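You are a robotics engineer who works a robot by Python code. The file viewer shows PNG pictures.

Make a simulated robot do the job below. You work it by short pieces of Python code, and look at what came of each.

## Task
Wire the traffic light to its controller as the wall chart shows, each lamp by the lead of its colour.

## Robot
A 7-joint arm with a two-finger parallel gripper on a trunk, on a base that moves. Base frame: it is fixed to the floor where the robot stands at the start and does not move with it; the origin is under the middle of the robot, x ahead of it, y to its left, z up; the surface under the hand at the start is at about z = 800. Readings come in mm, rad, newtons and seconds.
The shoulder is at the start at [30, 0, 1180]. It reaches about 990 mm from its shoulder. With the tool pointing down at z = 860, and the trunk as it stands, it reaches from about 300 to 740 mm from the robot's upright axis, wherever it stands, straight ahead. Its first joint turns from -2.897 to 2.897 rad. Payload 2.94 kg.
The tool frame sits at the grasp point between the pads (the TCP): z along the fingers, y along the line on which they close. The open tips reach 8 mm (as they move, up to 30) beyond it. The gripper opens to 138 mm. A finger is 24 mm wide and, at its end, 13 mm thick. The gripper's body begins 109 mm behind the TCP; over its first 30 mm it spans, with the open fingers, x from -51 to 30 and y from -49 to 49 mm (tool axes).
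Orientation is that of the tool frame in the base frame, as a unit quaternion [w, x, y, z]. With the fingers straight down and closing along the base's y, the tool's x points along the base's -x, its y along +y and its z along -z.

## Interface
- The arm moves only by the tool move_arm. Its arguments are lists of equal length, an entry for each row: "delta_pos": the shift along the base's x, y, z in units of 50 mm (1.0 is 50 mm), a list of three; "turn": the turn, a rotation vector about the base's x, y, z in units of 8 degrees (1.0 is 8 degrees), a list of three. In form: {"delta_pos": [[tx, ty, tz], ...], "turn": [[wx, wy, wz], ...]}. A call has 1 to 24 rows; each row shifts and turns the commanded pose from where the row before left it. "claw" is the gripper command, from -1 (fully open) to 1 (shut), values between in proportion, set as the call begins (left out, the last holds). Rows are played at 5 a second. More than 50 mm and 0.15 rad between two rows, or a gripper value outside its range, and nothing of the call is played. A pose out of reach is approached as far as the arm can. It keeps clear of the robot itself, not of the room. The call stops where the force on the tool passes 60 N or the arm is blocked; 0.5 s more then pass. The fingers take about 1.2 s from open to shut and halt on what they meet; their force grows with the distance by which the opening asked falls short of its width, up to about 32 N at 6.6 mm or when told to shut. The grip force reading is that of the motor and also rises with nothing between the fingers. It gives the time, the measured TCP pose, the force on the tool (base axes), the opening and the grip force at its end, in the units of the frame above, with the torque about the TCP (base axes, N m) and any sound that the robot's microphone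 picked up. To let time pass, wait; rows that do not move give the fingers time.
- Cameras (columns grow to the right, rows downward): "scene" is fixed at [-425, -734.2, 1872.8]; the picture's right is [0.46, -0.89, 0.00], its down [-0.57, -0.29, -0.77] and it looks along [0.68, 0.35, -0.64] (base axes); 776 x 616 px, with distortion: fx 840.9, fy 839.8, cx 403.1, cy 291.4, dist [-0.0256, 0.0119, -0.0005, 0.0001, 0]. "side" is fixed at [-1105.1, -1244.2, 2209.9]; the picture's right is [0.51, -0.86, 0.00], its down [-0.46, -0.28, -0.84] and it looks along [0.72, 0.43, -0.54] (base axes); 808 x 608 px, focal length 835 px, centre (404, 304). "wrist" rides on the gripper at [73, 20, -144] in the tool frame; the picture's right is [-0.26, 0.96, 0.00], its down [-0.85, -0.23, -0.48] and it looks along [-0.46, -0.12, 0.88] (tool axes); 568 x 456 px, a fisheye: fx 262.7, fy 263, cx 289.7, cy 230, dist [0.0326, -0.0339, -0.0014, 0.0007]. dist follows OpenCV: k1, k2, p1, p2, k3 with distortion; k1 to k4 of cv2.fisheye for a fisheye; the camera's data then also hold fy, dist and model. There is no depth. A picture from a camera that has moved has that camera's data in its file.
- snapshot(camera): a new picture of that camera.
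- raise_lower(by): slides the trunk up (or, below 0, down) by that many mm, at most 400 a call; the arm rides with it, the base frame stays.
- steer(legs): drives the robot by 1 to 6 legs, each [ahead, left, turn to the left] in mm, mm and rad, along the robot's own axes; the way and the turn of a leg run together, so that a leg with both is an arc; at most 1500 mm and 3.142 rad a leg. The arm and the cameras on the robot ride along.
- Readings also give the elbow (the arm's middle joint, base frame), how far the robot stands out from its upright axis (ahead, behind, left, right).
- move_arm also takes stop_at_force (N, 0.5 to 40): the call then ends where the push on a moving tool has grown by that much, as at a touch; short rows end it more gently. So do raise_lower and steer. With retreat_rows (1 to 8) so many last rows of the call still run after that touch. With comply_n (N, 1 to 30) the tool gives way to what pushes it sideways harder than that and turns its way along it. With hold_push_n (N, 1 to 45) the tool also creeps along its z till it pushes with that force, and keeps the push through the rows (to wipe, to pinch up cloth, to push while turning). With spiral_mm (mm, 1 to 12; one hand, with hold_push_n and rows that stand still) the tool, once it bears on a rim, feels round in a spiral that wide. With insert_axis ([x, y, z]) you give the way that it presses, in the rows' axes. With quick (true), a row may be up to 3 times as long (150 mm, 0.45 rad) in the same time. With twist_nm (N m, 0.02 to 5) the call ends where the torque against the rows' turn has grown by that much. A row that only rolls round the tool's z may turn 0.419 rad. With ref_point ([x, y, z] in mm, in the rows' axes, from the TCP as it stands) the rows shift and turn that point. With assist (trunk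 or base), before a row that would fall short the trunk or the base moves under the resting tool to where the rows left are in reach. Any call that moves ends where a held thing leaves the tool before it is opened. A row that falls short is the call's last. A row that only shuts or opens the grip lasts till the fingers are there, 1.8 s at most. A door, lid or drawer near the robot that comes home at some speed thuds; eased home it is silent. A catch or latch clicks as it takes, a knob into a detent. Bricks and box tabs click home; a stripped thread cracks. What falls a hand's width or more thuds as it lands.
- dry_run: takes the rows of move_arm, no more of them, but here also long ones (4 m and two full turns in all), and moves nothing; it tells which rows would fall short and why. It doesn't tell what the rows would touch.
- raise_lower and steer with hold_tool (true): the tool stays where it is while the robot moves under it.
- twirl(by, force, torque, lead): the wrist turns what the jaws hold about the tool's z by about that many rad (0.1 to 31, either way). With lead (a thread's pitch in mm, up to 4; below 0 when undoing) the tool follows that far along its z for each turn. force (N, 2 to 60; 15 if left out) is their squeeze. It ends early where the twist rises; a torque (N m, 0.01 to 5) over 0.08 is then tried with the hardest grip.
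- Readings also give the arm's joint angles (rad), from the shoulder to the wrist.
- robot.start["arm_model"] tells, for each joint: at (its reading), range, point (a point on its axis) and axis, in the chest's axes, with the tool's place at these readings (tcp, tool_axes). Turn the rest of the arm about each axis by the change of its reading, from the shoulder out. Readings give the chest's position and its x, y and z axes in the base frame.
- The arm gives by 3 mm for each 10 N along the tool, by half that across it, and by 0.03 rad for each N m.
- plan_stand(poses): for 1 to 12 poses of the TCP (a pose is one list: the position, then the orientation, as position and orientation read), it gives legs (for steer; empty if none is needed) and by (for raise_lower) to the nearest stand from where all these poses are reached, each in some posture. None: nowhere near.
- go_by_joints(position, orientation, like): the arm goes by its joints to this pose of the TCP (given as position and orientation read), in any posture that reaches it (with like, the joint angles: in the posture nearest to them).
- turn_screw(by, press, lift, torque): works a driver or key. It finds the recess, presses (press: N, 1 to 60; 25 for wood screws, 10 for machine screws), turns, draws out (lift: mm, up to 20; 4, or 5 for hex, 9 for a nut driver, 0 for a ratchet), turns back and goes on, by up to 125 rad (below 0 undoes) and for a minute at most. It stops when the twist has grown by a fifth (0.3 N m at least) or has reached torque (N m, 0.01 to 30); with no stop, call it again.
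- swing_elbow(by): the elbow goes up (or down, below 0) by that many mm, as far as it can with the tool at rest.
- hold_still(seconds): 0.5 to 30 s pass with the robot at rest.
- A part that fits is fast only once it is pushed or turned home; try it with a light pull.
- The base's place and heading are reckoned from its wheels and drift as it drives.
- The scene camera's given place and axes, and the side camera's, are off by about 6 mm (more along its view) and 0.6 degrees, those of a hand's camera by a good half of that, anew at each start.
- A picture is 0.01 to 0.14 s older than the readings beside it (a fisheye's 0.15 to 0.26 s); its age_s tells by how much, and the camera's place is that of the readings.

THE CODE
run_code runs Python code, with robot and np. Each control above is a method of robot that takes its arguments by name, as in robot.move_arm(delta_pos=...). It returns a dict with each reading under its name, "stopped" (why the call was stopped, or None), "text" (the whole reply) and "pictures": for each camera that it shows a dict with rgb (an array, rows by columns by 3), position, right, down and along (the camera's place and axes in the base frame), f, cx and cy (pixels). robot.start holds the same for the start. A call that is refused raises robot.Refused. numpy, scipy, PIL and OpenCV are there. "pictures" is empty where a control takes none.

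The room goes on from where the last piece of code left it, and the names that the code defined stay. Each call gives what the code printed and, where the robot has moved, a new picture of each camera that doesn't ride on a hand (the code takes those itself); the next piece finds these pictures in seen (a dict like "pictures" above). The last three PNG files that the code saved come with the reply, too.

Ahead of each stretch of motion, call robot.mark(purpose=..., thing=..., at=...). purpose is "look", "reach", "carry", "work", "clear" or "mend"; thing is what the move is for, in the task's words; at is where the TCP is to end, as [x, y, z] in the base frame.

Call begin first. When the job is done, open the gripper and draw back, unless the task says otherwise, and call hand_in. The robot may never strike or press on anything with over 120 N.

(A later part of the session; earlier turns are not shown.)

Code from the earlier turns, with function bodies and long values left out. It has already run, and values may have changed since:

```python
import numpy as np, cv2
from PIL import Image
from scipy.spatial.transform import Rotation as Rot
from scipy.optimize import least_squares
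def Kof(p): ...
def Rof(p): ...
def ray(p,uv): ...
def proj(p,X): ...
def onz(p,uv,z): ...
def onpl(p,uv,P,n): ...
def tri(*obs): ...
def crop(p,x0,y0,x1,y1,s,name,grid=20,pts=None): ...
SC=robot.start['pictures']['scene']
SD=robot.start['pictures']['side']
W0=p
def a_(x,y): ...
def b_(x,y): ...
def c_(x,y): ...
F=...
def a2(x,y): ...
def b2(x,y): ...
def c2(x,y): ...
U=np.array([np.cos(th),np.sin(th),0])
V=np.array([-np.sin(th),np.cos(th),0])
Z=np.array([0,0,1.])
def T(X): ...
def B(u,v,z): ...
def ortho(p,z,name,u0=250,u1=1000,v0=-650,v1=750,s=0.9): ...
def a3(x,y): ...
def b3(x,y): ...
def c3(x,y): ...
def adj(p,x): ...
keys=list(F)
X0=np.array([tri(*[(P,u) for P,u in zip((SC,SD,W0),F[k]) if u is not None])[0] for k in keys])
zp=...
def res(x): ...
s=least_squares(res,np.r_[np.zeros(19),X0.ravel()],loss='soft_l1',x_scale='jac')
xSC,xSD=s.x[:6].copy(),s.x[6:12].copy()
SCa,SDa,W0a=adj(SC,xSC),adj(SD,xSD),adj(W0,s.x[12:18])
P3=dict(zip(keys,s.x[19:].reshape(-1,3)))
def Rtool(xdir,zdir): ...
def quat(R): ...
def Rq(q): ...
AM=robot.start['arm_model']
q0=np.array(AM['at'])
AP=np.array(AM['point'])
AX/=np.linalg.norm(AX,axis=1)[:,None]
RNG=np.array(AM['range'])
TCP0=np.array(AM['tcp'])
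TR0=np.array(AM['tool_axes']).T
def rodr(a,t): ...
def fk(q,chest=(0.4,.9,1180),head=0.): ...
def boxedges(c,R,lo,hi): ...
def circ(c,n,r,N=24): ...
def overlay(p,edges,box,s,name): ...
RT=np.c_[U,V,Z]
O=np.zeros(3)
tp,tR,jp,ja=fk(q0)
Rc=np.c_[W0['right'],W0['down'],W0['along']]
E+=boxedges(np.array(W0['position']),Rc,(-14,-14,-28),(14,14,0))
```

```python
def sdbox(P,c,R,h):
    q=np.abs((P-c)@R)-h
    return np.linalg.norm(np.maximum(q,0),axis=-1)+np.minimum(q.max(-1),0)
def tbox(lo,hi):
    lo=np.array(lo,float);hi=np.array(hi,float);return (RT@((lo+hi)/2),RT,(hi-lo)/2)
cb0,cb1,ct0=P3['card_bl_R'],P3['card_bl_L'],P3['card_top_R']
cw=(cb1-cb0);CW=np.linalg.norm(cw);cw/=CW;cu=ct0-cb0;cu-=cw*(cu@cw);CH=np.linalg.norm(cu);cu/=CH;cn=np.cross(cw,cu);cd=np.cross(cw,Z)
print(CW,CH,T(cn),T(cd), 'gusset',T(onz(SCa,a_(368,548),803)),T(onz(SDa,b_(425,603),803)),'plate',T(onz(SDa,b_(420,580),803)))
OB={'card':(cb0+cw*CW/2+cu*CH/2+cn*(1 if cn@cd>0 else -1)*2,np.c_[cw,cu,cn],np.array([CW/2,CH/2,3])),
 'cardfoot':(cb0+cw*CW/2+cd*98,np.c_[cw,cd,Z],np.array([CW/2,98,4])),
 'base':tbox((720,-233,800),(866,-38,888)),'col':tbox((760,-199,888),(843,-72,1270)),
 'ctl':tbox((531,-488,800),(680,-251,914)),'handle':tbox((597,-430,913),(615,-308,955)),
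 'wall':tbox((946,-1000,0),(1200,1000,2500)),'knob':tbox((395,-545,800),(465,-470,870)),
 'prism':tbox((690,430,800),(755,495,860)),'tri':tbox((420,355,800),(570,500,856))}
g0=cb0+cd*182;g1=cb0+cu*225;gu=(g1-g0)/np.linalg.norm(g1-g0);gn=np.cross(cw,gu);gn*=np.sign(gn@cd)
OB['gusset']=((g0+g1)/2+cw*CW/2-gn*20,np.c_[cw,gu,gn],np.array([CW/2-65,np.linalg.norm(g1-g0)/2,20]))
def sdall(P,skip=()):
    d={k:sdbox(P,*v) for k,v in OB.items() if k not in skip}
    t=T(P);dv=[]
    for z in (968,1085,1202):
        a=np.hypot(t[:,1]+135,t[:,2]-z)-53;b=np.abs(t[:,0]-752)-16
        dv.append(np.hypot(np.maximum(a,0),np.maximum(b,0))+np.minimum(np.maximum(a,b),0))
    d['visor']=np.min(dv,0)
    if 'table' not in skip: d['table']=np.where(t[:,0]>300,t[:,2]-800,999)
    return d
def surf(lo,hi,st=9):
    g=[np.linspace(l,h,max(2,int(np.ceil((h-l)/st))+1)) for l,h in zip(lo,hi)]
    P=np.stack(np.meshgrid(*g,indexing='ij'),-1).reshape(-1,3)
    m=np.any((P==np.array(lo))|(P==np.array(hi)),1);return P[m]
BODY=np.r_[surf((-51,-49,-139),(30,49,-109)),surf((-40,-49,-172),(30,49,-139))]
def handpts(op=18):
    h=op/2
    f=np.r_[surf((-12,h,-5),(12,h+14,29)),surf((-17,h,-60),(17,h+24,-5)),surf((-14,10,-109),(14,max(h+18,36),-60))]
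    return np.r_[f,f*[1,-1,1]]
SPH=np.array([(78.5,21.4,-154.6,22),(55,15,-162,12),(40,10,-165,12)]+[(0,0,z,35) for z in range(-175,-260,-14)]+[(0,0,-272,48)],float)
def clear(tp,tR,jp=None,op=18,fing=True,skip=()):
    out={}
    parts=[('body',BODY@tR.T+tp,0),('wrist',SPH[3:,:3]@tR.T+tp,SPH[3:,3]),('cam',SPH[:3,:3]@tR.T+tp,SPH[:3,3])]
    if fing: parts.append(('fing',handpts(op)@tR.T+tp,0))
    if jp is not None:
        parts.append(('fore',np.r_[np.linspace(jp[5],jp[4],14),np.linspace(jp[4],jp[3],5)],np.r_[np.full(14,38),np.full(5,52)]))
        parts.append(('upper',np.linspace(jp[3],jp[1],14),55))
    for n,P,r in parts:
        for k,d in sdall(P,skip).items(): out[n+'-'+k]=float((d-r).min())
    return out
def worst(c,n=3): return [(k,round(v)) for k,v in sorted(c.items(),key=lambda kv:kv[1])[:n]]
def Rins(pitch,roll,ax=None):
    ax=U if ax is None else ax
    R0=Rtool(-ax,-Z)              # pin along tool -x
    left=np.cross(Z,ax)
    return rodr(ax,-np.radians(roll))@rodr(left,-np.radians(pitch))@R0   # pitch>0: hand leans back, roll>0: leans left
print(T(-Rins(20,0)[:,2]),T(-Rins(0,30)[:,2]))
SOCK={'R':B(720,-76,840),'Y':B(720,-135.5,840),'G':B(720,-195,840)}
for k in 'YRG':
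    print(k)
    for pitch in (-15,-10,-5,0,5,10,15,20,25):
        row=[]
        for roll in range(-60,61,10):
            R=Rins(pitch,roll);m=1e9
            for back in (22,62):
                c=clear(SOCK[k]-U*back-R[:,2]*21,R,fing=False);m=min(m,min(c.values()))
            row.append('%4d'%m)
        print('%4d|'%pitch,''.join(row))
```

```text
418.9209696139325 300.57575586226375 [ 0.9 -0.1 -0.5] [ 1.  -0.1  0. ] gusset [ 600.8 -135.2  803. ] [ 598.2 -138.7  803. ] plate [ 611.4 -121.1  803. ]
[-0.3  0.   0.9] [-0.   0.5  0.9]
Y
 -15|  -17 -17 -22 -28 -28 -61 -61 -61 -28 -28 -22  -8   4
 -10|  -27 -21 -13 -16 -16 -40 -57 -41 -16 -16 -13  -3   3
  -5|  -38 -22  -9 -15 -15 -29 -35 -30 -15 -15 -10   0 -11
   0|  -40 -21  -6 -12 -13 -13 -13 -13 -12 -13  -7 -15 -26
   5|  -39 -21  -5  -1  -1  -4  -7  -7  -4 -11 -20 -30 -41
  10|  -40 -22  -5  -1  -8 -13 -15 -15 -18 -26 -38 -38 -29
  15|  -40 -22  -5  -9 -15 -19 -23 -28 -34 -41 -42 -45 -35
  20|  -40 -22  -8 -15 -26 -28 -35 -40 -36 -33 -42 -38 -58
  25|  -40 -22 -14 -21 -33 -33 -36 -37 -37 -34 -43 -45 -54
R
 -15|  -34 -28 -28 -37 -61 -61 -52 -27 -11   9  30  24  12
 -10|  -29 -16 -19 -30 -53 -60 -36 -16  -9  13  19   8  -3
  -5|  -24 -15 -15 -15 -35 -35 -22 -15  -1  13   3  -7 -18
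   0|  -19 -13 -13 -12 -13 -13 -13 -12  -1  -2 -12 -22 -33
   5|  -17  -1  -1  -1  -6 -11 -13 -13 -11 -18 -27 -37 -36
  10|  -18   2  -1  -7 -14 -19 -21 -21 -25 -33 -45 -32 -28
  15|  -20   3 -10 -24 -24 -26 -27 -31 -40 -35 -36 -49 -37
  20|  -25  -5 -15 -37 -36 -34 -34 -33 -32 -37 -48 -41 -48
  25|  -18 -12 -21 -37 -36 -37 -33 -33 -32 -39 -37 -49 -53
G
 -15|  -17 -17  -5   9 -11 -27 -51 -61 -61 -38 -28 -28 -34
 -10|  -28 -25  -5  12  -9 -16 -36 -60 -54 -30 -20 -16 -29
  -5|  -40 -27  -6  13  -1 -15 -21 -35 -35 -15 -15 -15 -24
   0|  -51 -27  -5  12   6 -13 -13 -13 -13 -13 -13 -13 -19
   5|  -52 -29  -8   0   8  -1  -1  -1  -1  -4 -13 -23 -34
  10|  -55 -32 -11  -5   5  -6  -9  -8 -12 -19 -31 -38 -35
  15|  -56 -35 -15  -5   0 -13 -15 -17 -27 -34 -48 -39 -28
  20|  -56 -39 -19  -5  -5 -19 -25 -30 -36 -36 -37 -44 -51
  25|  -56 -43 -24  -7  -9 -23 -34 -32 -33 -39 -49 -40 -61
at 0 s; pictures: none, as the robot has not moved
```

```python
HEAD=np.radians(-17.2)
def ik(tp,tR,qi,chest,head,elbow_w=0.,iters=60,qref=None):
    q=np.array(qi,float)
    for it in range(iters):
        p,R,jp,ja=fk(q,chest,head)
        e=np.r_[(tp-p)/300,Rot.from_matrix(tR@R.T).as_rotvec()]
        J=np.r_[np.cross(ja,p-jp).T/300,ja.T]
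        Ji=J.T@np.linalg.inv(J@J.T+1e-4*np.eye(6));dq=Ji@e
        if elbow_w:
            g=np.zeros(7);g[:3]=np.cross(ja[:3],jp[3]-jp[:3])[:,2]/300
            mid=RNG.mean(1);hw=(RNG[:,1]-RNG[:,0])/2;x=(q-mid)/hw
            g-=0.6*x**7/hw
            dq+=(np.eye(7)-Ji@J)@(g*elbow_w*(it<iters-8))
        n=np.abs(dq).max()
        if n>.3:dq*=.3/n
        q=np.clip(q+dq,RNG[:,0],RNG[:,1])
        if not elbow_w and np.linalg.norm(e)<1e-4:break
    p,R,jp,ja=fk(q,chest,head)
    return q,jp,np.linalg.norm(tp-p)+300*np.linalg.norm(Rot.from_matrix(tR@R.T).as_rotvec())
FL=np.diag([-1.,-1,1])
CH0=B(170,0,1180)
for flip in (1,0):
  for k in 'YRG':
    print(k,'flip',flip,'  roll -60..70')
    for pitch in (-20,-15,-10,-5,0,5,10,15):
        row=[]
        for roll in range(-60,71,10):
            R=Rins(pitch,roll)@(FL if flip else np.eye(3));m=1e9
            for back in (22,60):
                tp=SOCK[k]-U*back-R[:,2]*21
                c=clear(tp,R,fing=False);mm=min(c.values())
                if mm>0:
                    q,jp,e=ik(tp,R,[0.3,.8,0,1.,0,1.3,2.0 if flip else 0],CH0,HEAD,.5,30)
                    mm=min(clear(tp,R,jp,fing=False).values())
                m=min(m,mm)
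            row.append('%4d'%m)
        print('%4d|'%pitch,''.join(row))
```

```text
Y flip 1   roll -60..70
 -20|  -35 -21 -15 -26 -35 -63 -86 -63 -55 -34 -15 -13 -44 -49
 -15|  -39 -22 -12 -16 -25 -61 -61 -61 -45 -29 -13 -16 -37 -41
 -10|  -40 -20 -11 -15 -15 -40 -59 -59 -51 -24 -12 -19 -40 -39
  -5|  -39 -22  -5  -5  -7 -35 -53 -53 -48 -19  -3 -26 -39 -39
   0|  -40 -21  -5   8  -5 -33 -38 -38 -38 -16   8 -32 -34 -34
   5|  -39 -21  -5  14  -3 -22 -22 -22 -22 -13 -11 -29 -37 -37
  10|  -40 -22  -5  14   3  -6 -12 -16  -6 -13 -36 -40 -40 -40
  15|  -40 -22  -5  14  -3  -5 -12 -15 -21 -32 -44 -44 -37 -50
R flip 1   roll -60..70
 -20|  -34 -29 -39 -55 -76 -86 -51 -25 -10   9  27 -28 -27 -42
 -15|  -30 -16 -32 -45 -61 -61 -52 -21  -4  12  24 -29 -17 -20
 -10|  -26 -15 -26 -46 -59 -60 -47 -19   2  17  19 -31 -16 -10
  -5|  -19  -6 -20 -42 -53 -53 -47 -17   3  26  10 -38 -19  -2
   0|  -16  -1 -15 -38 -38 -38 -38 -16   9  20   0 -37 -25  -5
   5|  -16   3 -11 -22 -29 -27 -22 -15  11   0 -18 -33 -24 -17
  10|  -18   6  -1 -17 -27 -22  -6  -5  -8 -18 -43 -36 -34 -19
  15|  -20   6   1 -15 -14 -13 -15 -21 -27 -33 -37 -50 -33 -31
G flip 1   roll -60..70
 -20|  -23 -21  -3   9 -10 -25 -52 -86 -76 -55 -55 -52 -36 -39
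 -15|  -35 -23  -4  12  -4 -16 -51 -61 -61 -50 -45 -44 -30 -35
 -10|  -47 -25  -5  13   3 -15 -36 -60 -59 -59 -58 -36 -26 -30
  -5|  -49 -26  -5   6   4  -5 -21 -35 -53 -53 -53 -29 -19 -39
   0|  -51 -27  -5  -5  10   8  -4 -35 -38 -38 -38 -24 -34 -35
   5|  -53 -31  -9  -4  17  19  -4 -22 -22 -29 -27 -19 -39 -36
  10|  -56 -34 -14  -6  17  24   1  -6 -17 -28 -29 -18 -39 -41
  15|  -56 -39 -19  -4  14   5  -2  -8 -15 -26 -50 -37 -36 -43
Y flip 0   roll -60..70
 -20|   -3 -14 -30 -39 -41 -63 -86 -63 -41 -39 -30 -14   0   0
 -15|  -19 -15 -22 -28 -28 -61 -61 -61 -28 -28 -22  -8   4   4
 -10|  -25 -21 -13 -16 -16 -40 -57 -41 -16 -16 -13  -3   5  -5
  -5|  -36 -22  -9 -15 -15 -29 -35 -30 -15 -15 -10   0  -9 -21
   0|  -40 -21  -6 -12 -13 -13 -13 -13 -12 -13  -7 -13 -24 -35
   5|  -39 -21  -5  -1  -1  -3  -5  -5  -2  -9 -18 -28 -39 -34
  10|  -40 -22  -5   0  -6 -11 -13 -13 -17 -24 -36 -40 -30 -30
  15|  -40 -22  -5  -7 -13 -18 -21 -26 -32 -39 -44 -44 -33 -50
R flip 0   roll -60..70
 -20|  -38 -40 -41 -49 -76 -86 -51 -32 -14   5  25  41  30   3
 -15|  -34 -28 -28 -37 -61 -61 -52 -27 -11   9  30  26  14   2
 -10|  -29 -16 -19 -30 -53 -60 -36 -16  -9  13  21  10  -1 -12
  -5|  -24 -15 -15 -15 -35 -35 -22 -15  -1  15   5  -5 -16 -27
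   0|  -19 -13 -13 -12 -13 -13 -13 -12   0   0 -10 -20 -31 -41
   5|  -17  -1  -1  -1  -4  -9 -12 -11  -9 -16 -25 -35 -37 -27
  10|  -18   2   0  -6 -12 -17 -19 -19 -23 -31 -43 -33 -26 -34
  15|  -20   4 -10 -22 -22 -24 -27 -32 -39 -37 -37 -50 -37 -36
G flip 0   roll -60..70
 -20|   -3  -3  -3   5 -14 -32 -52 -86 -76 -49 -41 -40 -38 -41
 -15|  -15 -15  -5   9 -11 -27 -51 -61 -61 -38 -28 -28 -34 -38
 -10|  -26 -25  -5  12  -9 -16 -36 -60 -54 -30 -20 -16 -29 -34
  -5|  -38 -27  -6  13  -1 -15 -21 -35 -35 -15 -15 -15 -24 -28
   0|  -49 -27  -5  14   6 -13 -13 -13 -13 -13 -13 -13 -19 -28
   5|  -52 -29  -8   1   8  -1  -1  -1  -1  -2 -11 -21 -32 -41
  10|  -55 -32 -11  -5   6  -4  -7  -7 -10 -18 -29 -36 -37 -27
  15|  -56 -35 -15  -5   0 -11 -13 -17 -25 -32 -50 -37 -26 -43
at 0 s; pictures: none, as the robot has not moved
```

```python
print('knee',onpl(SDa,(298,531),(0,-160,0),(0,1,0)),'hip',onpl(SDa,(244,473),(0,-170,0),(0,1,0)), 'thigh', onpl(SDa,(289,497),(0,-130,0),(0,1,0)))
from scipy.spatial.transform import Slerp
from scipy.interpolate import CubicSpline, PchipInterpolator
ST=dict(robot.start)
def upd(r):
    global ST
    if 'position' in r: ST=r
    return r
def cur(): return np.array(ST['position'],float),Rq(ST['orientation'])
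def chest():
    ax=np.array(ST['chest axes']);return np.array(ST['chest position']),np.arctan2(ax[0][1],ax[0][0])
def path(wps,start=None,vmax=42,wmax=0.13,ease=True,nmin=2):
    p0,R0=cur() if start is None else start
    Ps=[p0]+[np.array(w[0],float) for w in wps];Rs=[R0]+[w[1] for w in wps]
    seg=[max(np.linalg.norm(Ps[i+1]-Ps[i])/vmax,np.linalg.norm(Rot.from_matrix(Rs[i+1]@Rs[i].T).as_rotvec())/wmax,1e-3) for i in range(len(Ps)-1)]
    s=np.r_[0,np.cumsum(seg)]
    f=PchipInterpolator(s,np.array(Ps)@RT);sl=Slerp(s,Rot.from_matrix(np.array(Rs)))
    n=max(nmin,int(np.ceil(s[-1]+(1.5 if ease else 0))))
    while True:
        w=np.ones(n)
        if ease and n>=4: w[0]=.55;w[-1]=.4;w[-2]=.8
        t=np.clip(np.r_[0,np.cumsum(w)]/w.sum()*s[-1],0,s[-1])
        P=f(t)@RT.T;R=sl(t).as_matrix()
        dp=np.diff(P,axis=0);dr=np.array([Rot.from_matrix(R[i+1]@R[i].T).as_rotvec() for i in range(n)])
        if np.linalg.norm(dp,axis=1).max()<min(49,vmax*1.17) and np.linalg.norm(dr,axis=1).max()<0.139: break
        n+=1
    return dict(P=P,R=R,dp=(dp/50).tolist(),dr=(dr/np.radians(8)).tolist())
def check(pa,op=18,q=None,ch=None,verbose=True,skip=('table',)):
    q=np.array(ST['joint angles']) if q is None else q;c0,h=chest() if ch is None else ch
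    out=[]
    for i,(p_,R_) in enumerate(zip(pa['P'],pa['R'])):
        q,jp,e=ik(p_,R_,q,c0,h,0.15 if i else 0,12)
        c=clear(p_,R_,jp,op,skip=skip);out.append(min(c.values()))
        if verbose: print(i,T(p_).round(),worst(c,2),'q',np.array2string(q,precision=2),'' if e<1 else 'IKERR %.0f'%e)
    return q,min(out)
def go(pa,claw=None,**kw):
    n=len(pa['dp']);k=int(np.ceil(n/24));m=int(np.ceil(n/k))
    for i in range(0,n,m):
        a=dict(delta_pos=pa['dp'][i:i+m],turn=pa['dr'][i:i+m],**kw)
        if claw is not None:a['claw']=claw
        r=upd(robot.move_arm(**a))
        if r['stopped']:break
    p_,R_=cur()
    print('stopped',r['stopped'],'| T',T(p_),'err',T(p_-pa['P'][-1]),'rot',np.degrees(Rot.from_matrix(R_@pa['R'][-1].T).as_rotvec()),'F',T(r['force']),'open',r['opening'],r['grip_force'],'q',r['joint angles'],'chest',r['chest position'])
    extra=[l for l in r['text'].split('\n') if l.split(':')[0] not in robot.start and not l.startswith('at ')]
    if extra:print(extra)
    return r
def clawfor(op): return float(1-2*op/138)
def mark(purpose,thing,at): robot.mark(purpose=purpose,thing=thing,at=[round(float(x),1) for x in at])
tp,tR=cur()
CAMP=tR.T@(np.array(W0['position'])-tp);CAMR=Rof(W0)@tR
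def wcam(tp,tR):
    q={k:v for k,v in W0.items()};q['position']=tp+tR@CAMP;q['right'],q['down'],q['along']=CAMR@tR.T;return q
def azi(a): return np.cos(np.radians(a))*U+np.sin(np.radians(a))*V
for P,a,pi in ((B(640,50,1240),-55,10),(B(680,70,1220),-65,12),(B(720,80,1180),-75,12)):
    c=wcam(P,Rins(pi,0,azi(a)));print(T(c['position']),proj(c,[B(950,-80,1195),B(950,-80,1118),B(950,-80,1040),SOCK['Y'],B(844,57,809)]).round().tolist())
```

```text
knee [ 129.9 -160.   422.4] hip [ -51.9 -170.   799.6] thigh [ 141.2 -130.   528.7]
[ 599.7  139.1 1369.1] [[447.0, 321.0], [430.0, 284.0], [414.0, 254.0], [287.0, 190.0], [368.0, 130.0]]
[ 653.9  168.8 1345.6] [[455.0, 314.0], [436.0, 275.0], [418.0, 242.0], [282.0, 191.0], [355.0, 115.0]]
[ 711.5  181.8 1305.6] [[473.0, 326.0], [450.0, 281.0], [429.0, 244.0], [281.0, 204.0], [344.0, 111.0]]
at 0 s; pictures: none, as the robot has not moved
```

```python
mark('reach','yellow lead',B(512,-255,1245))
r=upd(robot.steer(legs=[[180,0,-0.30]]))
print(r['text'])
print(T(r['position']),T(r['chest position']))
if not r['stopped']:
    pa=path([(B(680,70,1230),Rins(16,0,azi(-62)))])
    q,m=check(pa,op=138)
    print(robot.dry_run(delta_pos=pa['dp'],turn=pa['dr'])['text'])
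```

```text
clock: 1.8
position: [426.9, -382.6, 1245.0]
orientation: [0.0, 0.151, 0.989, 0.0]
force: [-0.4, -0.5, 0.8]
torque: [-0.02, 0.01, 0.02]
opening: 138.0
grip_force: 0.0
joint angles: [1.201, 0.075, 0.529, 1.658, -0.038, 1.417, -0.668]
elbow: [228.7, -88.4, 1535.7]
trunk travel left (down, up): [-400.0, 54.0]
robot x, y, heading: [180.1, -27.1, -0.304]
stands out: [393.0, 283.0, 283.0, 358.0]
chest position: [178.8, -27.1, 1179.4]
chest axes: [[0.955, -0.2966, -0.0003], [0.2966, 0.955, 0.0], [0.0003, -0.0001, 1.0]]
[ 513.6 -254.6 1245. ] [ 179.5   21.7 1179.4]
0 [ 514. -255. 1245.] [('fing-card', 157), ('fing-visor', 202)] q [ 1.2   0.08  0.53  1.65 -0.04  1.42 -0.66] 
1 [ 523. -236. 1244.] [('fing-card', 154), ('fing-visor', 188)] q [ 1.18  0.05  0.54  1.69 -0.03  1.4  -0.57] 
2 [ 540. -203. 1243.] [('fing-card', 150), ('fing-visor', 161)] q [ 1.14  0.01  0.58  1.73 -0.01  1.36 -0.39] 
3 [ 557. -170. 1241.] [('fing-visor', 135), ('fing-card', 146)] q [ 1.09 -0.03  0.62  1.77  0.    1.32 -0.2 ] 
4 [ 574. -136. 1240.] [('fing-visor', 115), ('fing-col', 134)] q [ 1.05 -0.05  0.67  1.79 -0.    1.29  0.01] 
5 [ 591. -103. 1238.] [('fing-visor', 100), ('fing-col', 116)] q [ 1.   -0.06  0.73  1.8  -0.03  1.26  0.23] 
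6 [ 608.  -70. 1236.] [('fing-visor', 94), ('fing-col', 108)] q [ 0.96 -0.04  0.81  1.8  -0.08  1.25  0.47] 
7 [ 625.  -37. 1235.] [('fing-visor', 99), ('fing-col', 106)] q [ 0.9   0.    0.89  1.77 -0.16  1.24  0.73] 
8 [ 642.   -3. 1233.] [('fing-col', 114), ('fing-visor', 115)] q [ 0.82  0.08  0.96  1.73 -0.27  1.27  1.02] 
9 [ 660.   30. 1232.] [('fing-col', 131), ('fing-visor', 135)] q [ 0.69  0.17  0.99  1.68 -0.39  1.32  1.3 ] 
10 [ 673.   57. 1231.] [('fing-card', 138), ('fing-visor', 142)] q [ 0.55  0.25  0.97  1.62 -0.48  1.37  1.5 ] 
11 [ 680.   70. 1230.] [('fing-card', 137), ('fing-visor', 149)] q [ 0.47  0.28  0.93  1.58 -0.51  1.39  1.59] 
every row is in reach
at 2 s; pictures: scene, side
```

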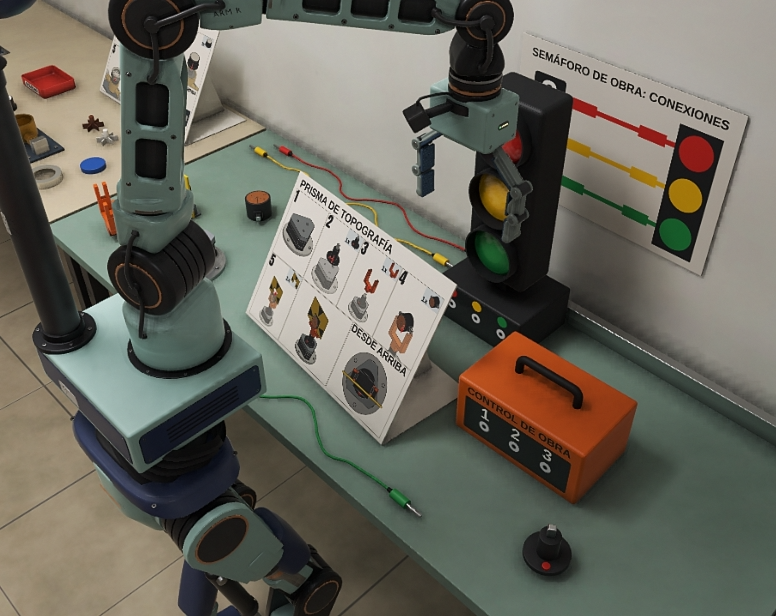

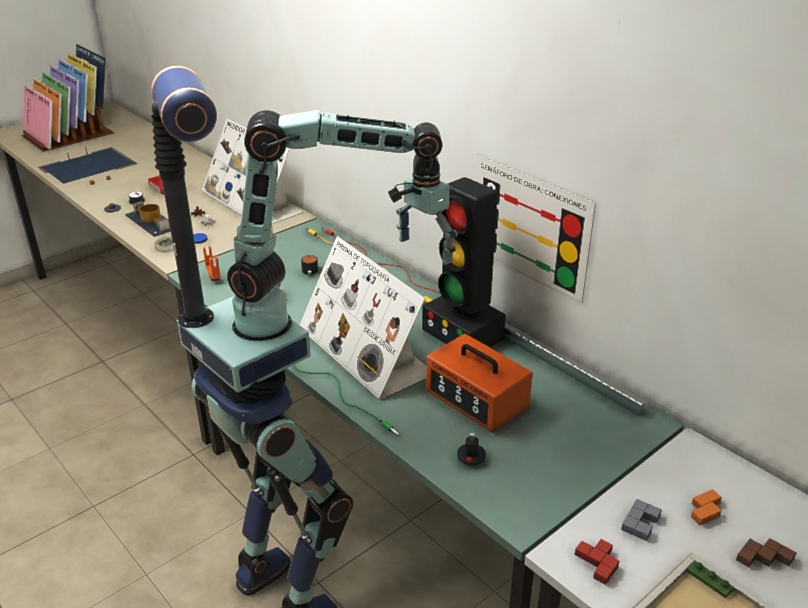

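```python
VIEWS={}
def snap(name,save=True,s=2):
    p=robot.snapshot(camera='wrist')['pictures']['wrist'];p=dict(p);p['tcp']=cur();VIEWS[name]=p
    if save: Image.fromarray(p['rgb']).resize((568*s,456*s),Image.BICUBIC).save(name+'.png')
    return p
W0['tcp']=(np.array(robot.start['position']),Rq(robot.start['orientation']));VIEWS['w0']=W0
W1=snap('w1')
mark('reach','yellow lead',pa['P'][-1])
r=go(pa,claw=clawfor(40))
robot.hold_still(seconds=0.5) if False else None
W2=snap('w2')
crop(W2,340,170,530,370,5,'a.png',grid=0)
```

```text
stopped None | T [ 679.5   70.3 1230. ] err [-0.5  0.3  0. ] rot [-0.1  0.2 -0.2] F [-0.1  0.1 -0.2] open 40.5 0.1 q [0.503, 0.288, 0.986, 1.588, -0.527, 1.401, 1.607] chest [179.1, -27.2, 1179.2]
["joints allow a turn about the tool's z of: [1.396, -5.061]"]
at 4 s; pictures: scene, side, w1.png, w2.png, a.png
```

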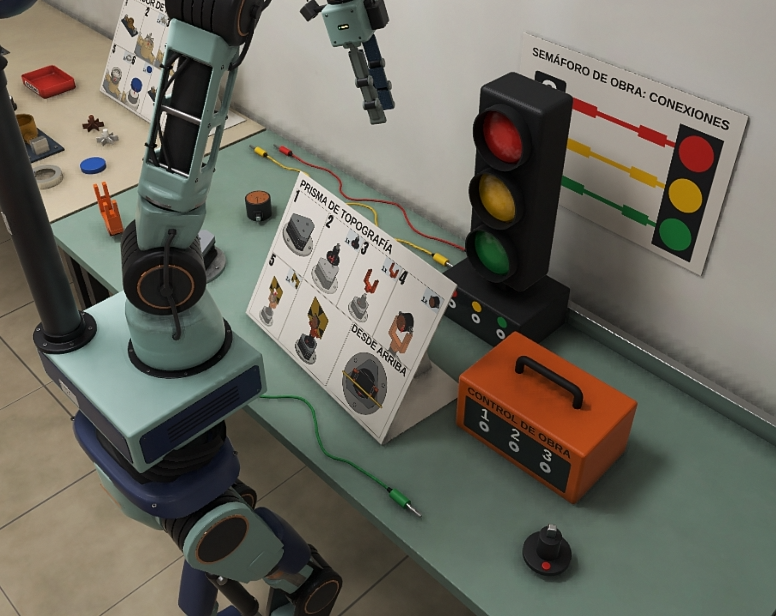

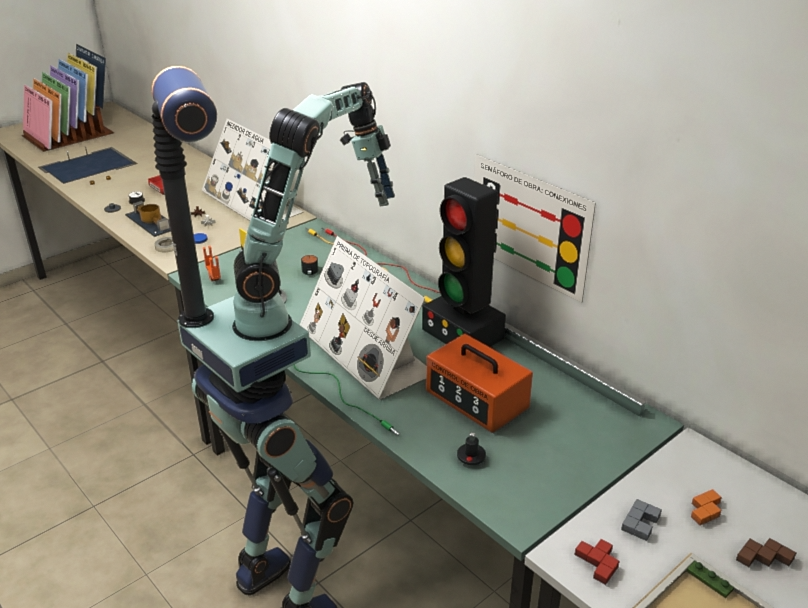

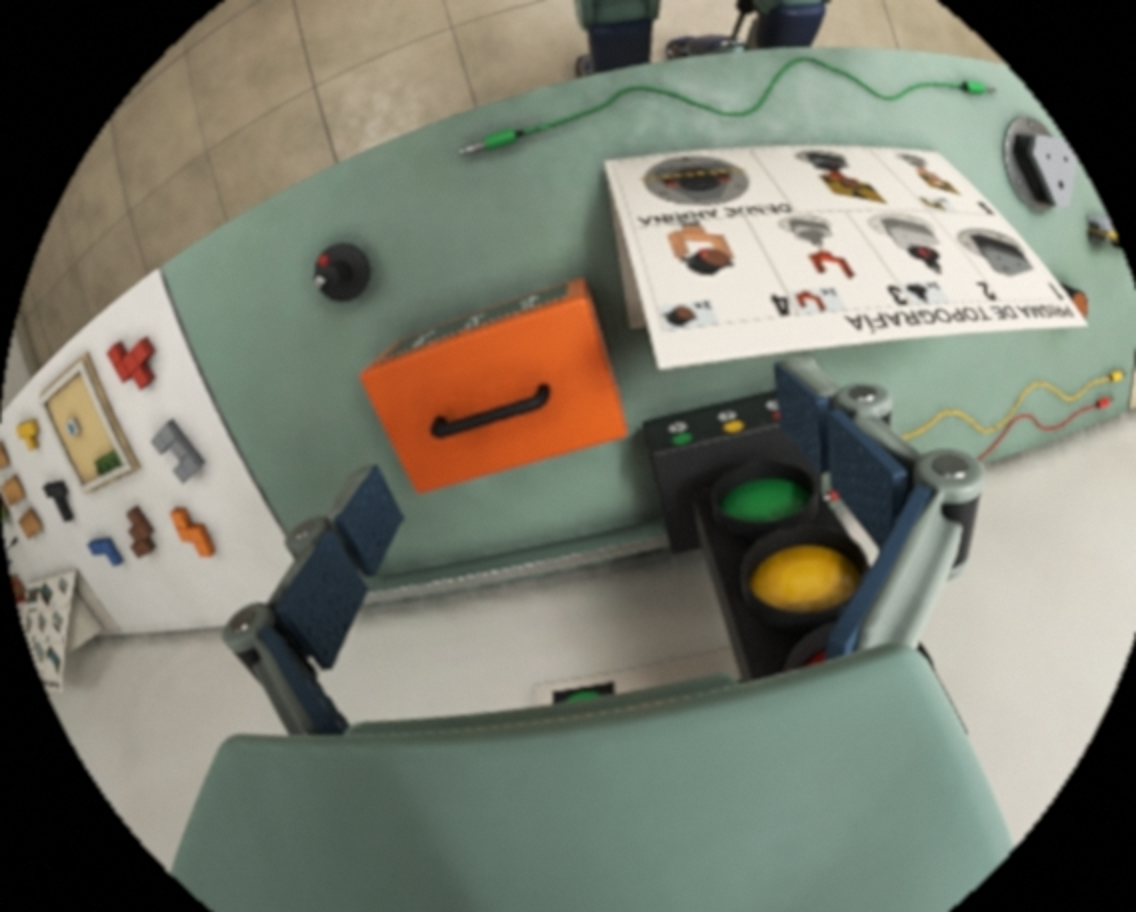

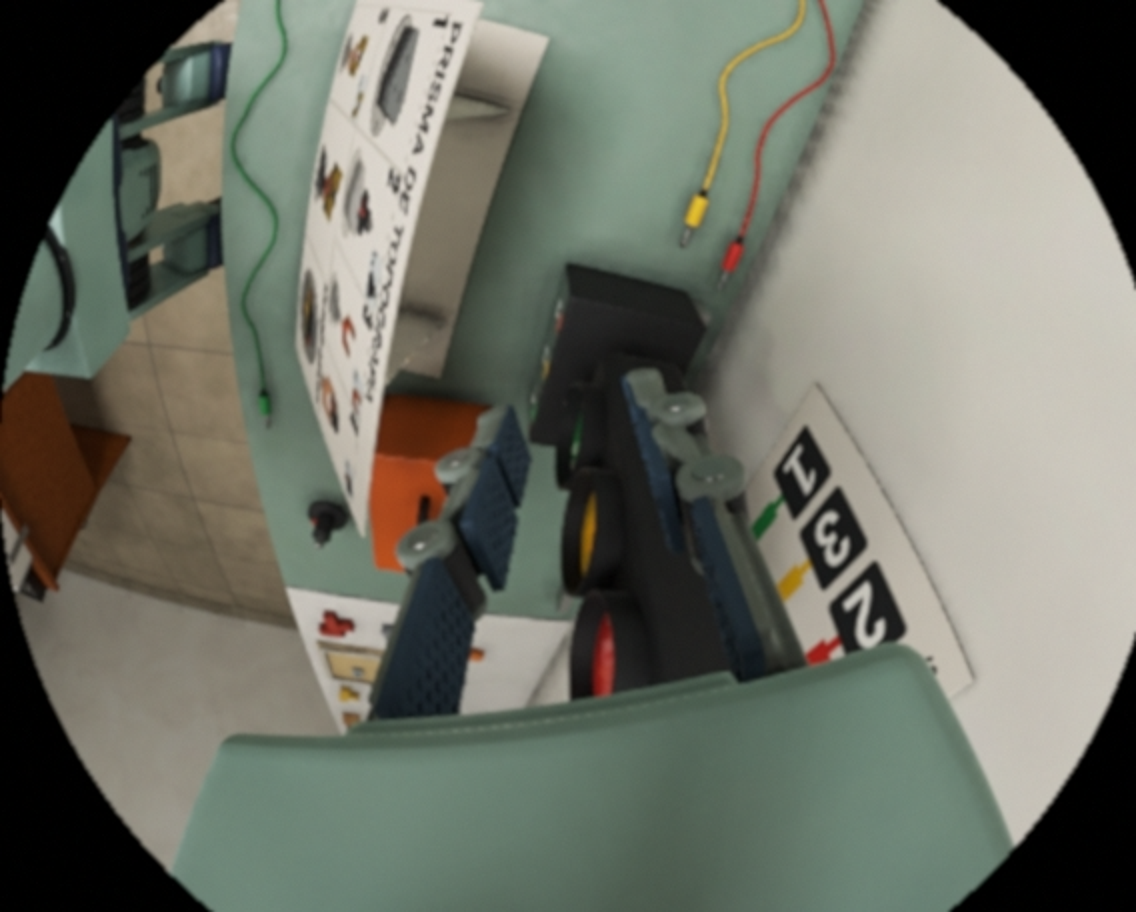

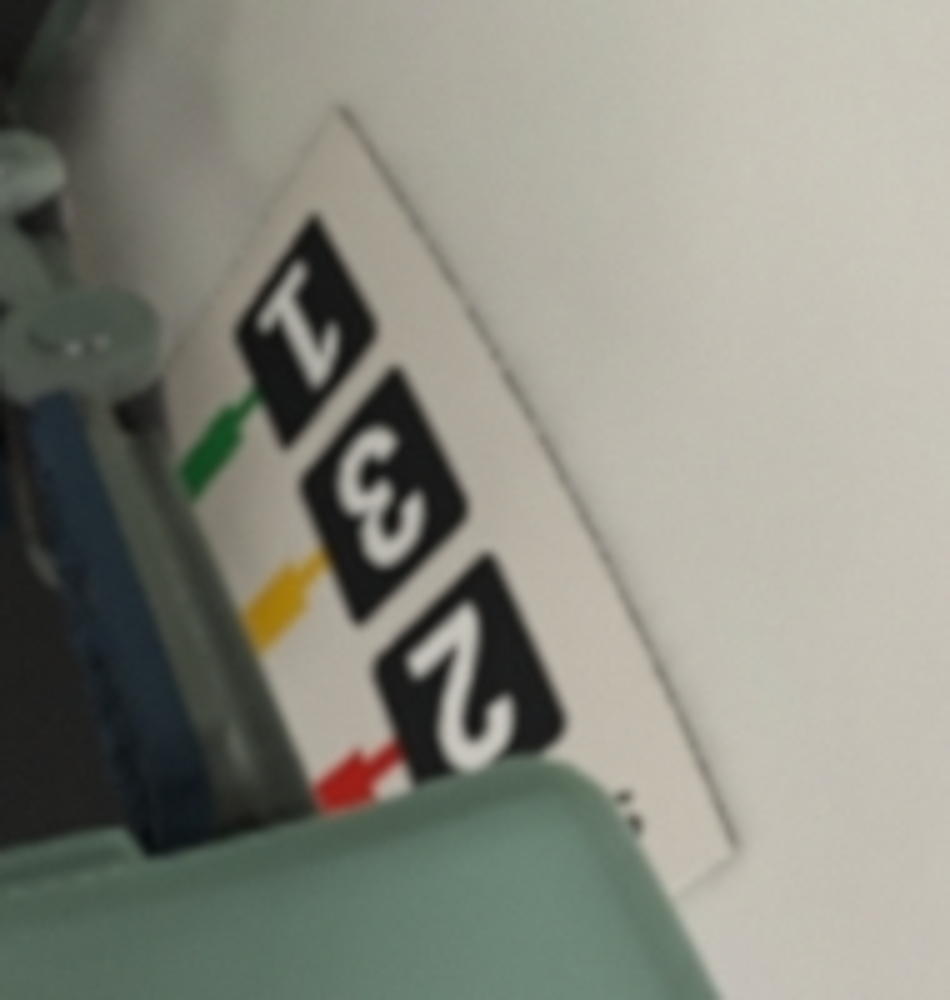

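```python
W2b=snap('w2',save=False);print(np.abs(W2b['rgb'].astype(int)-W2['rgb']).mean());W2=W2b
crop(W2,110,0,440,290,4,'a.png')
crop(W1,140,20,560,290,3,'b.png')
tp,tR=cur()
E=boxedges(tp,tR,(-51,-49,-139),(30,49,-109))+boxedges(tp,tR,(-12,20,0),(12,33,30))+boxedges(tp,tR,(-12,-33,0),(12,-20,30))
overlay(adj(seen['scene'],xSC),E,(280,0,420,140),4,'c.png');A=np.array(Image.open('c.png'))
overlay(adj(seen['side'],xSD),E,(320,100,420,212),5,'c.png');Bb=np.array(Image.open('c.png'))
crop(seen['scene'],280,0,420,140,4,'c.png',grid=0);C=np.array(Image.open('c.png'))
Image.fromarray(np.concatenate([A,C,Bb],1)).save('c.png')
```

```text
6.938494821266782
at 4 s; pictures: a.png, b.png, c.png
```

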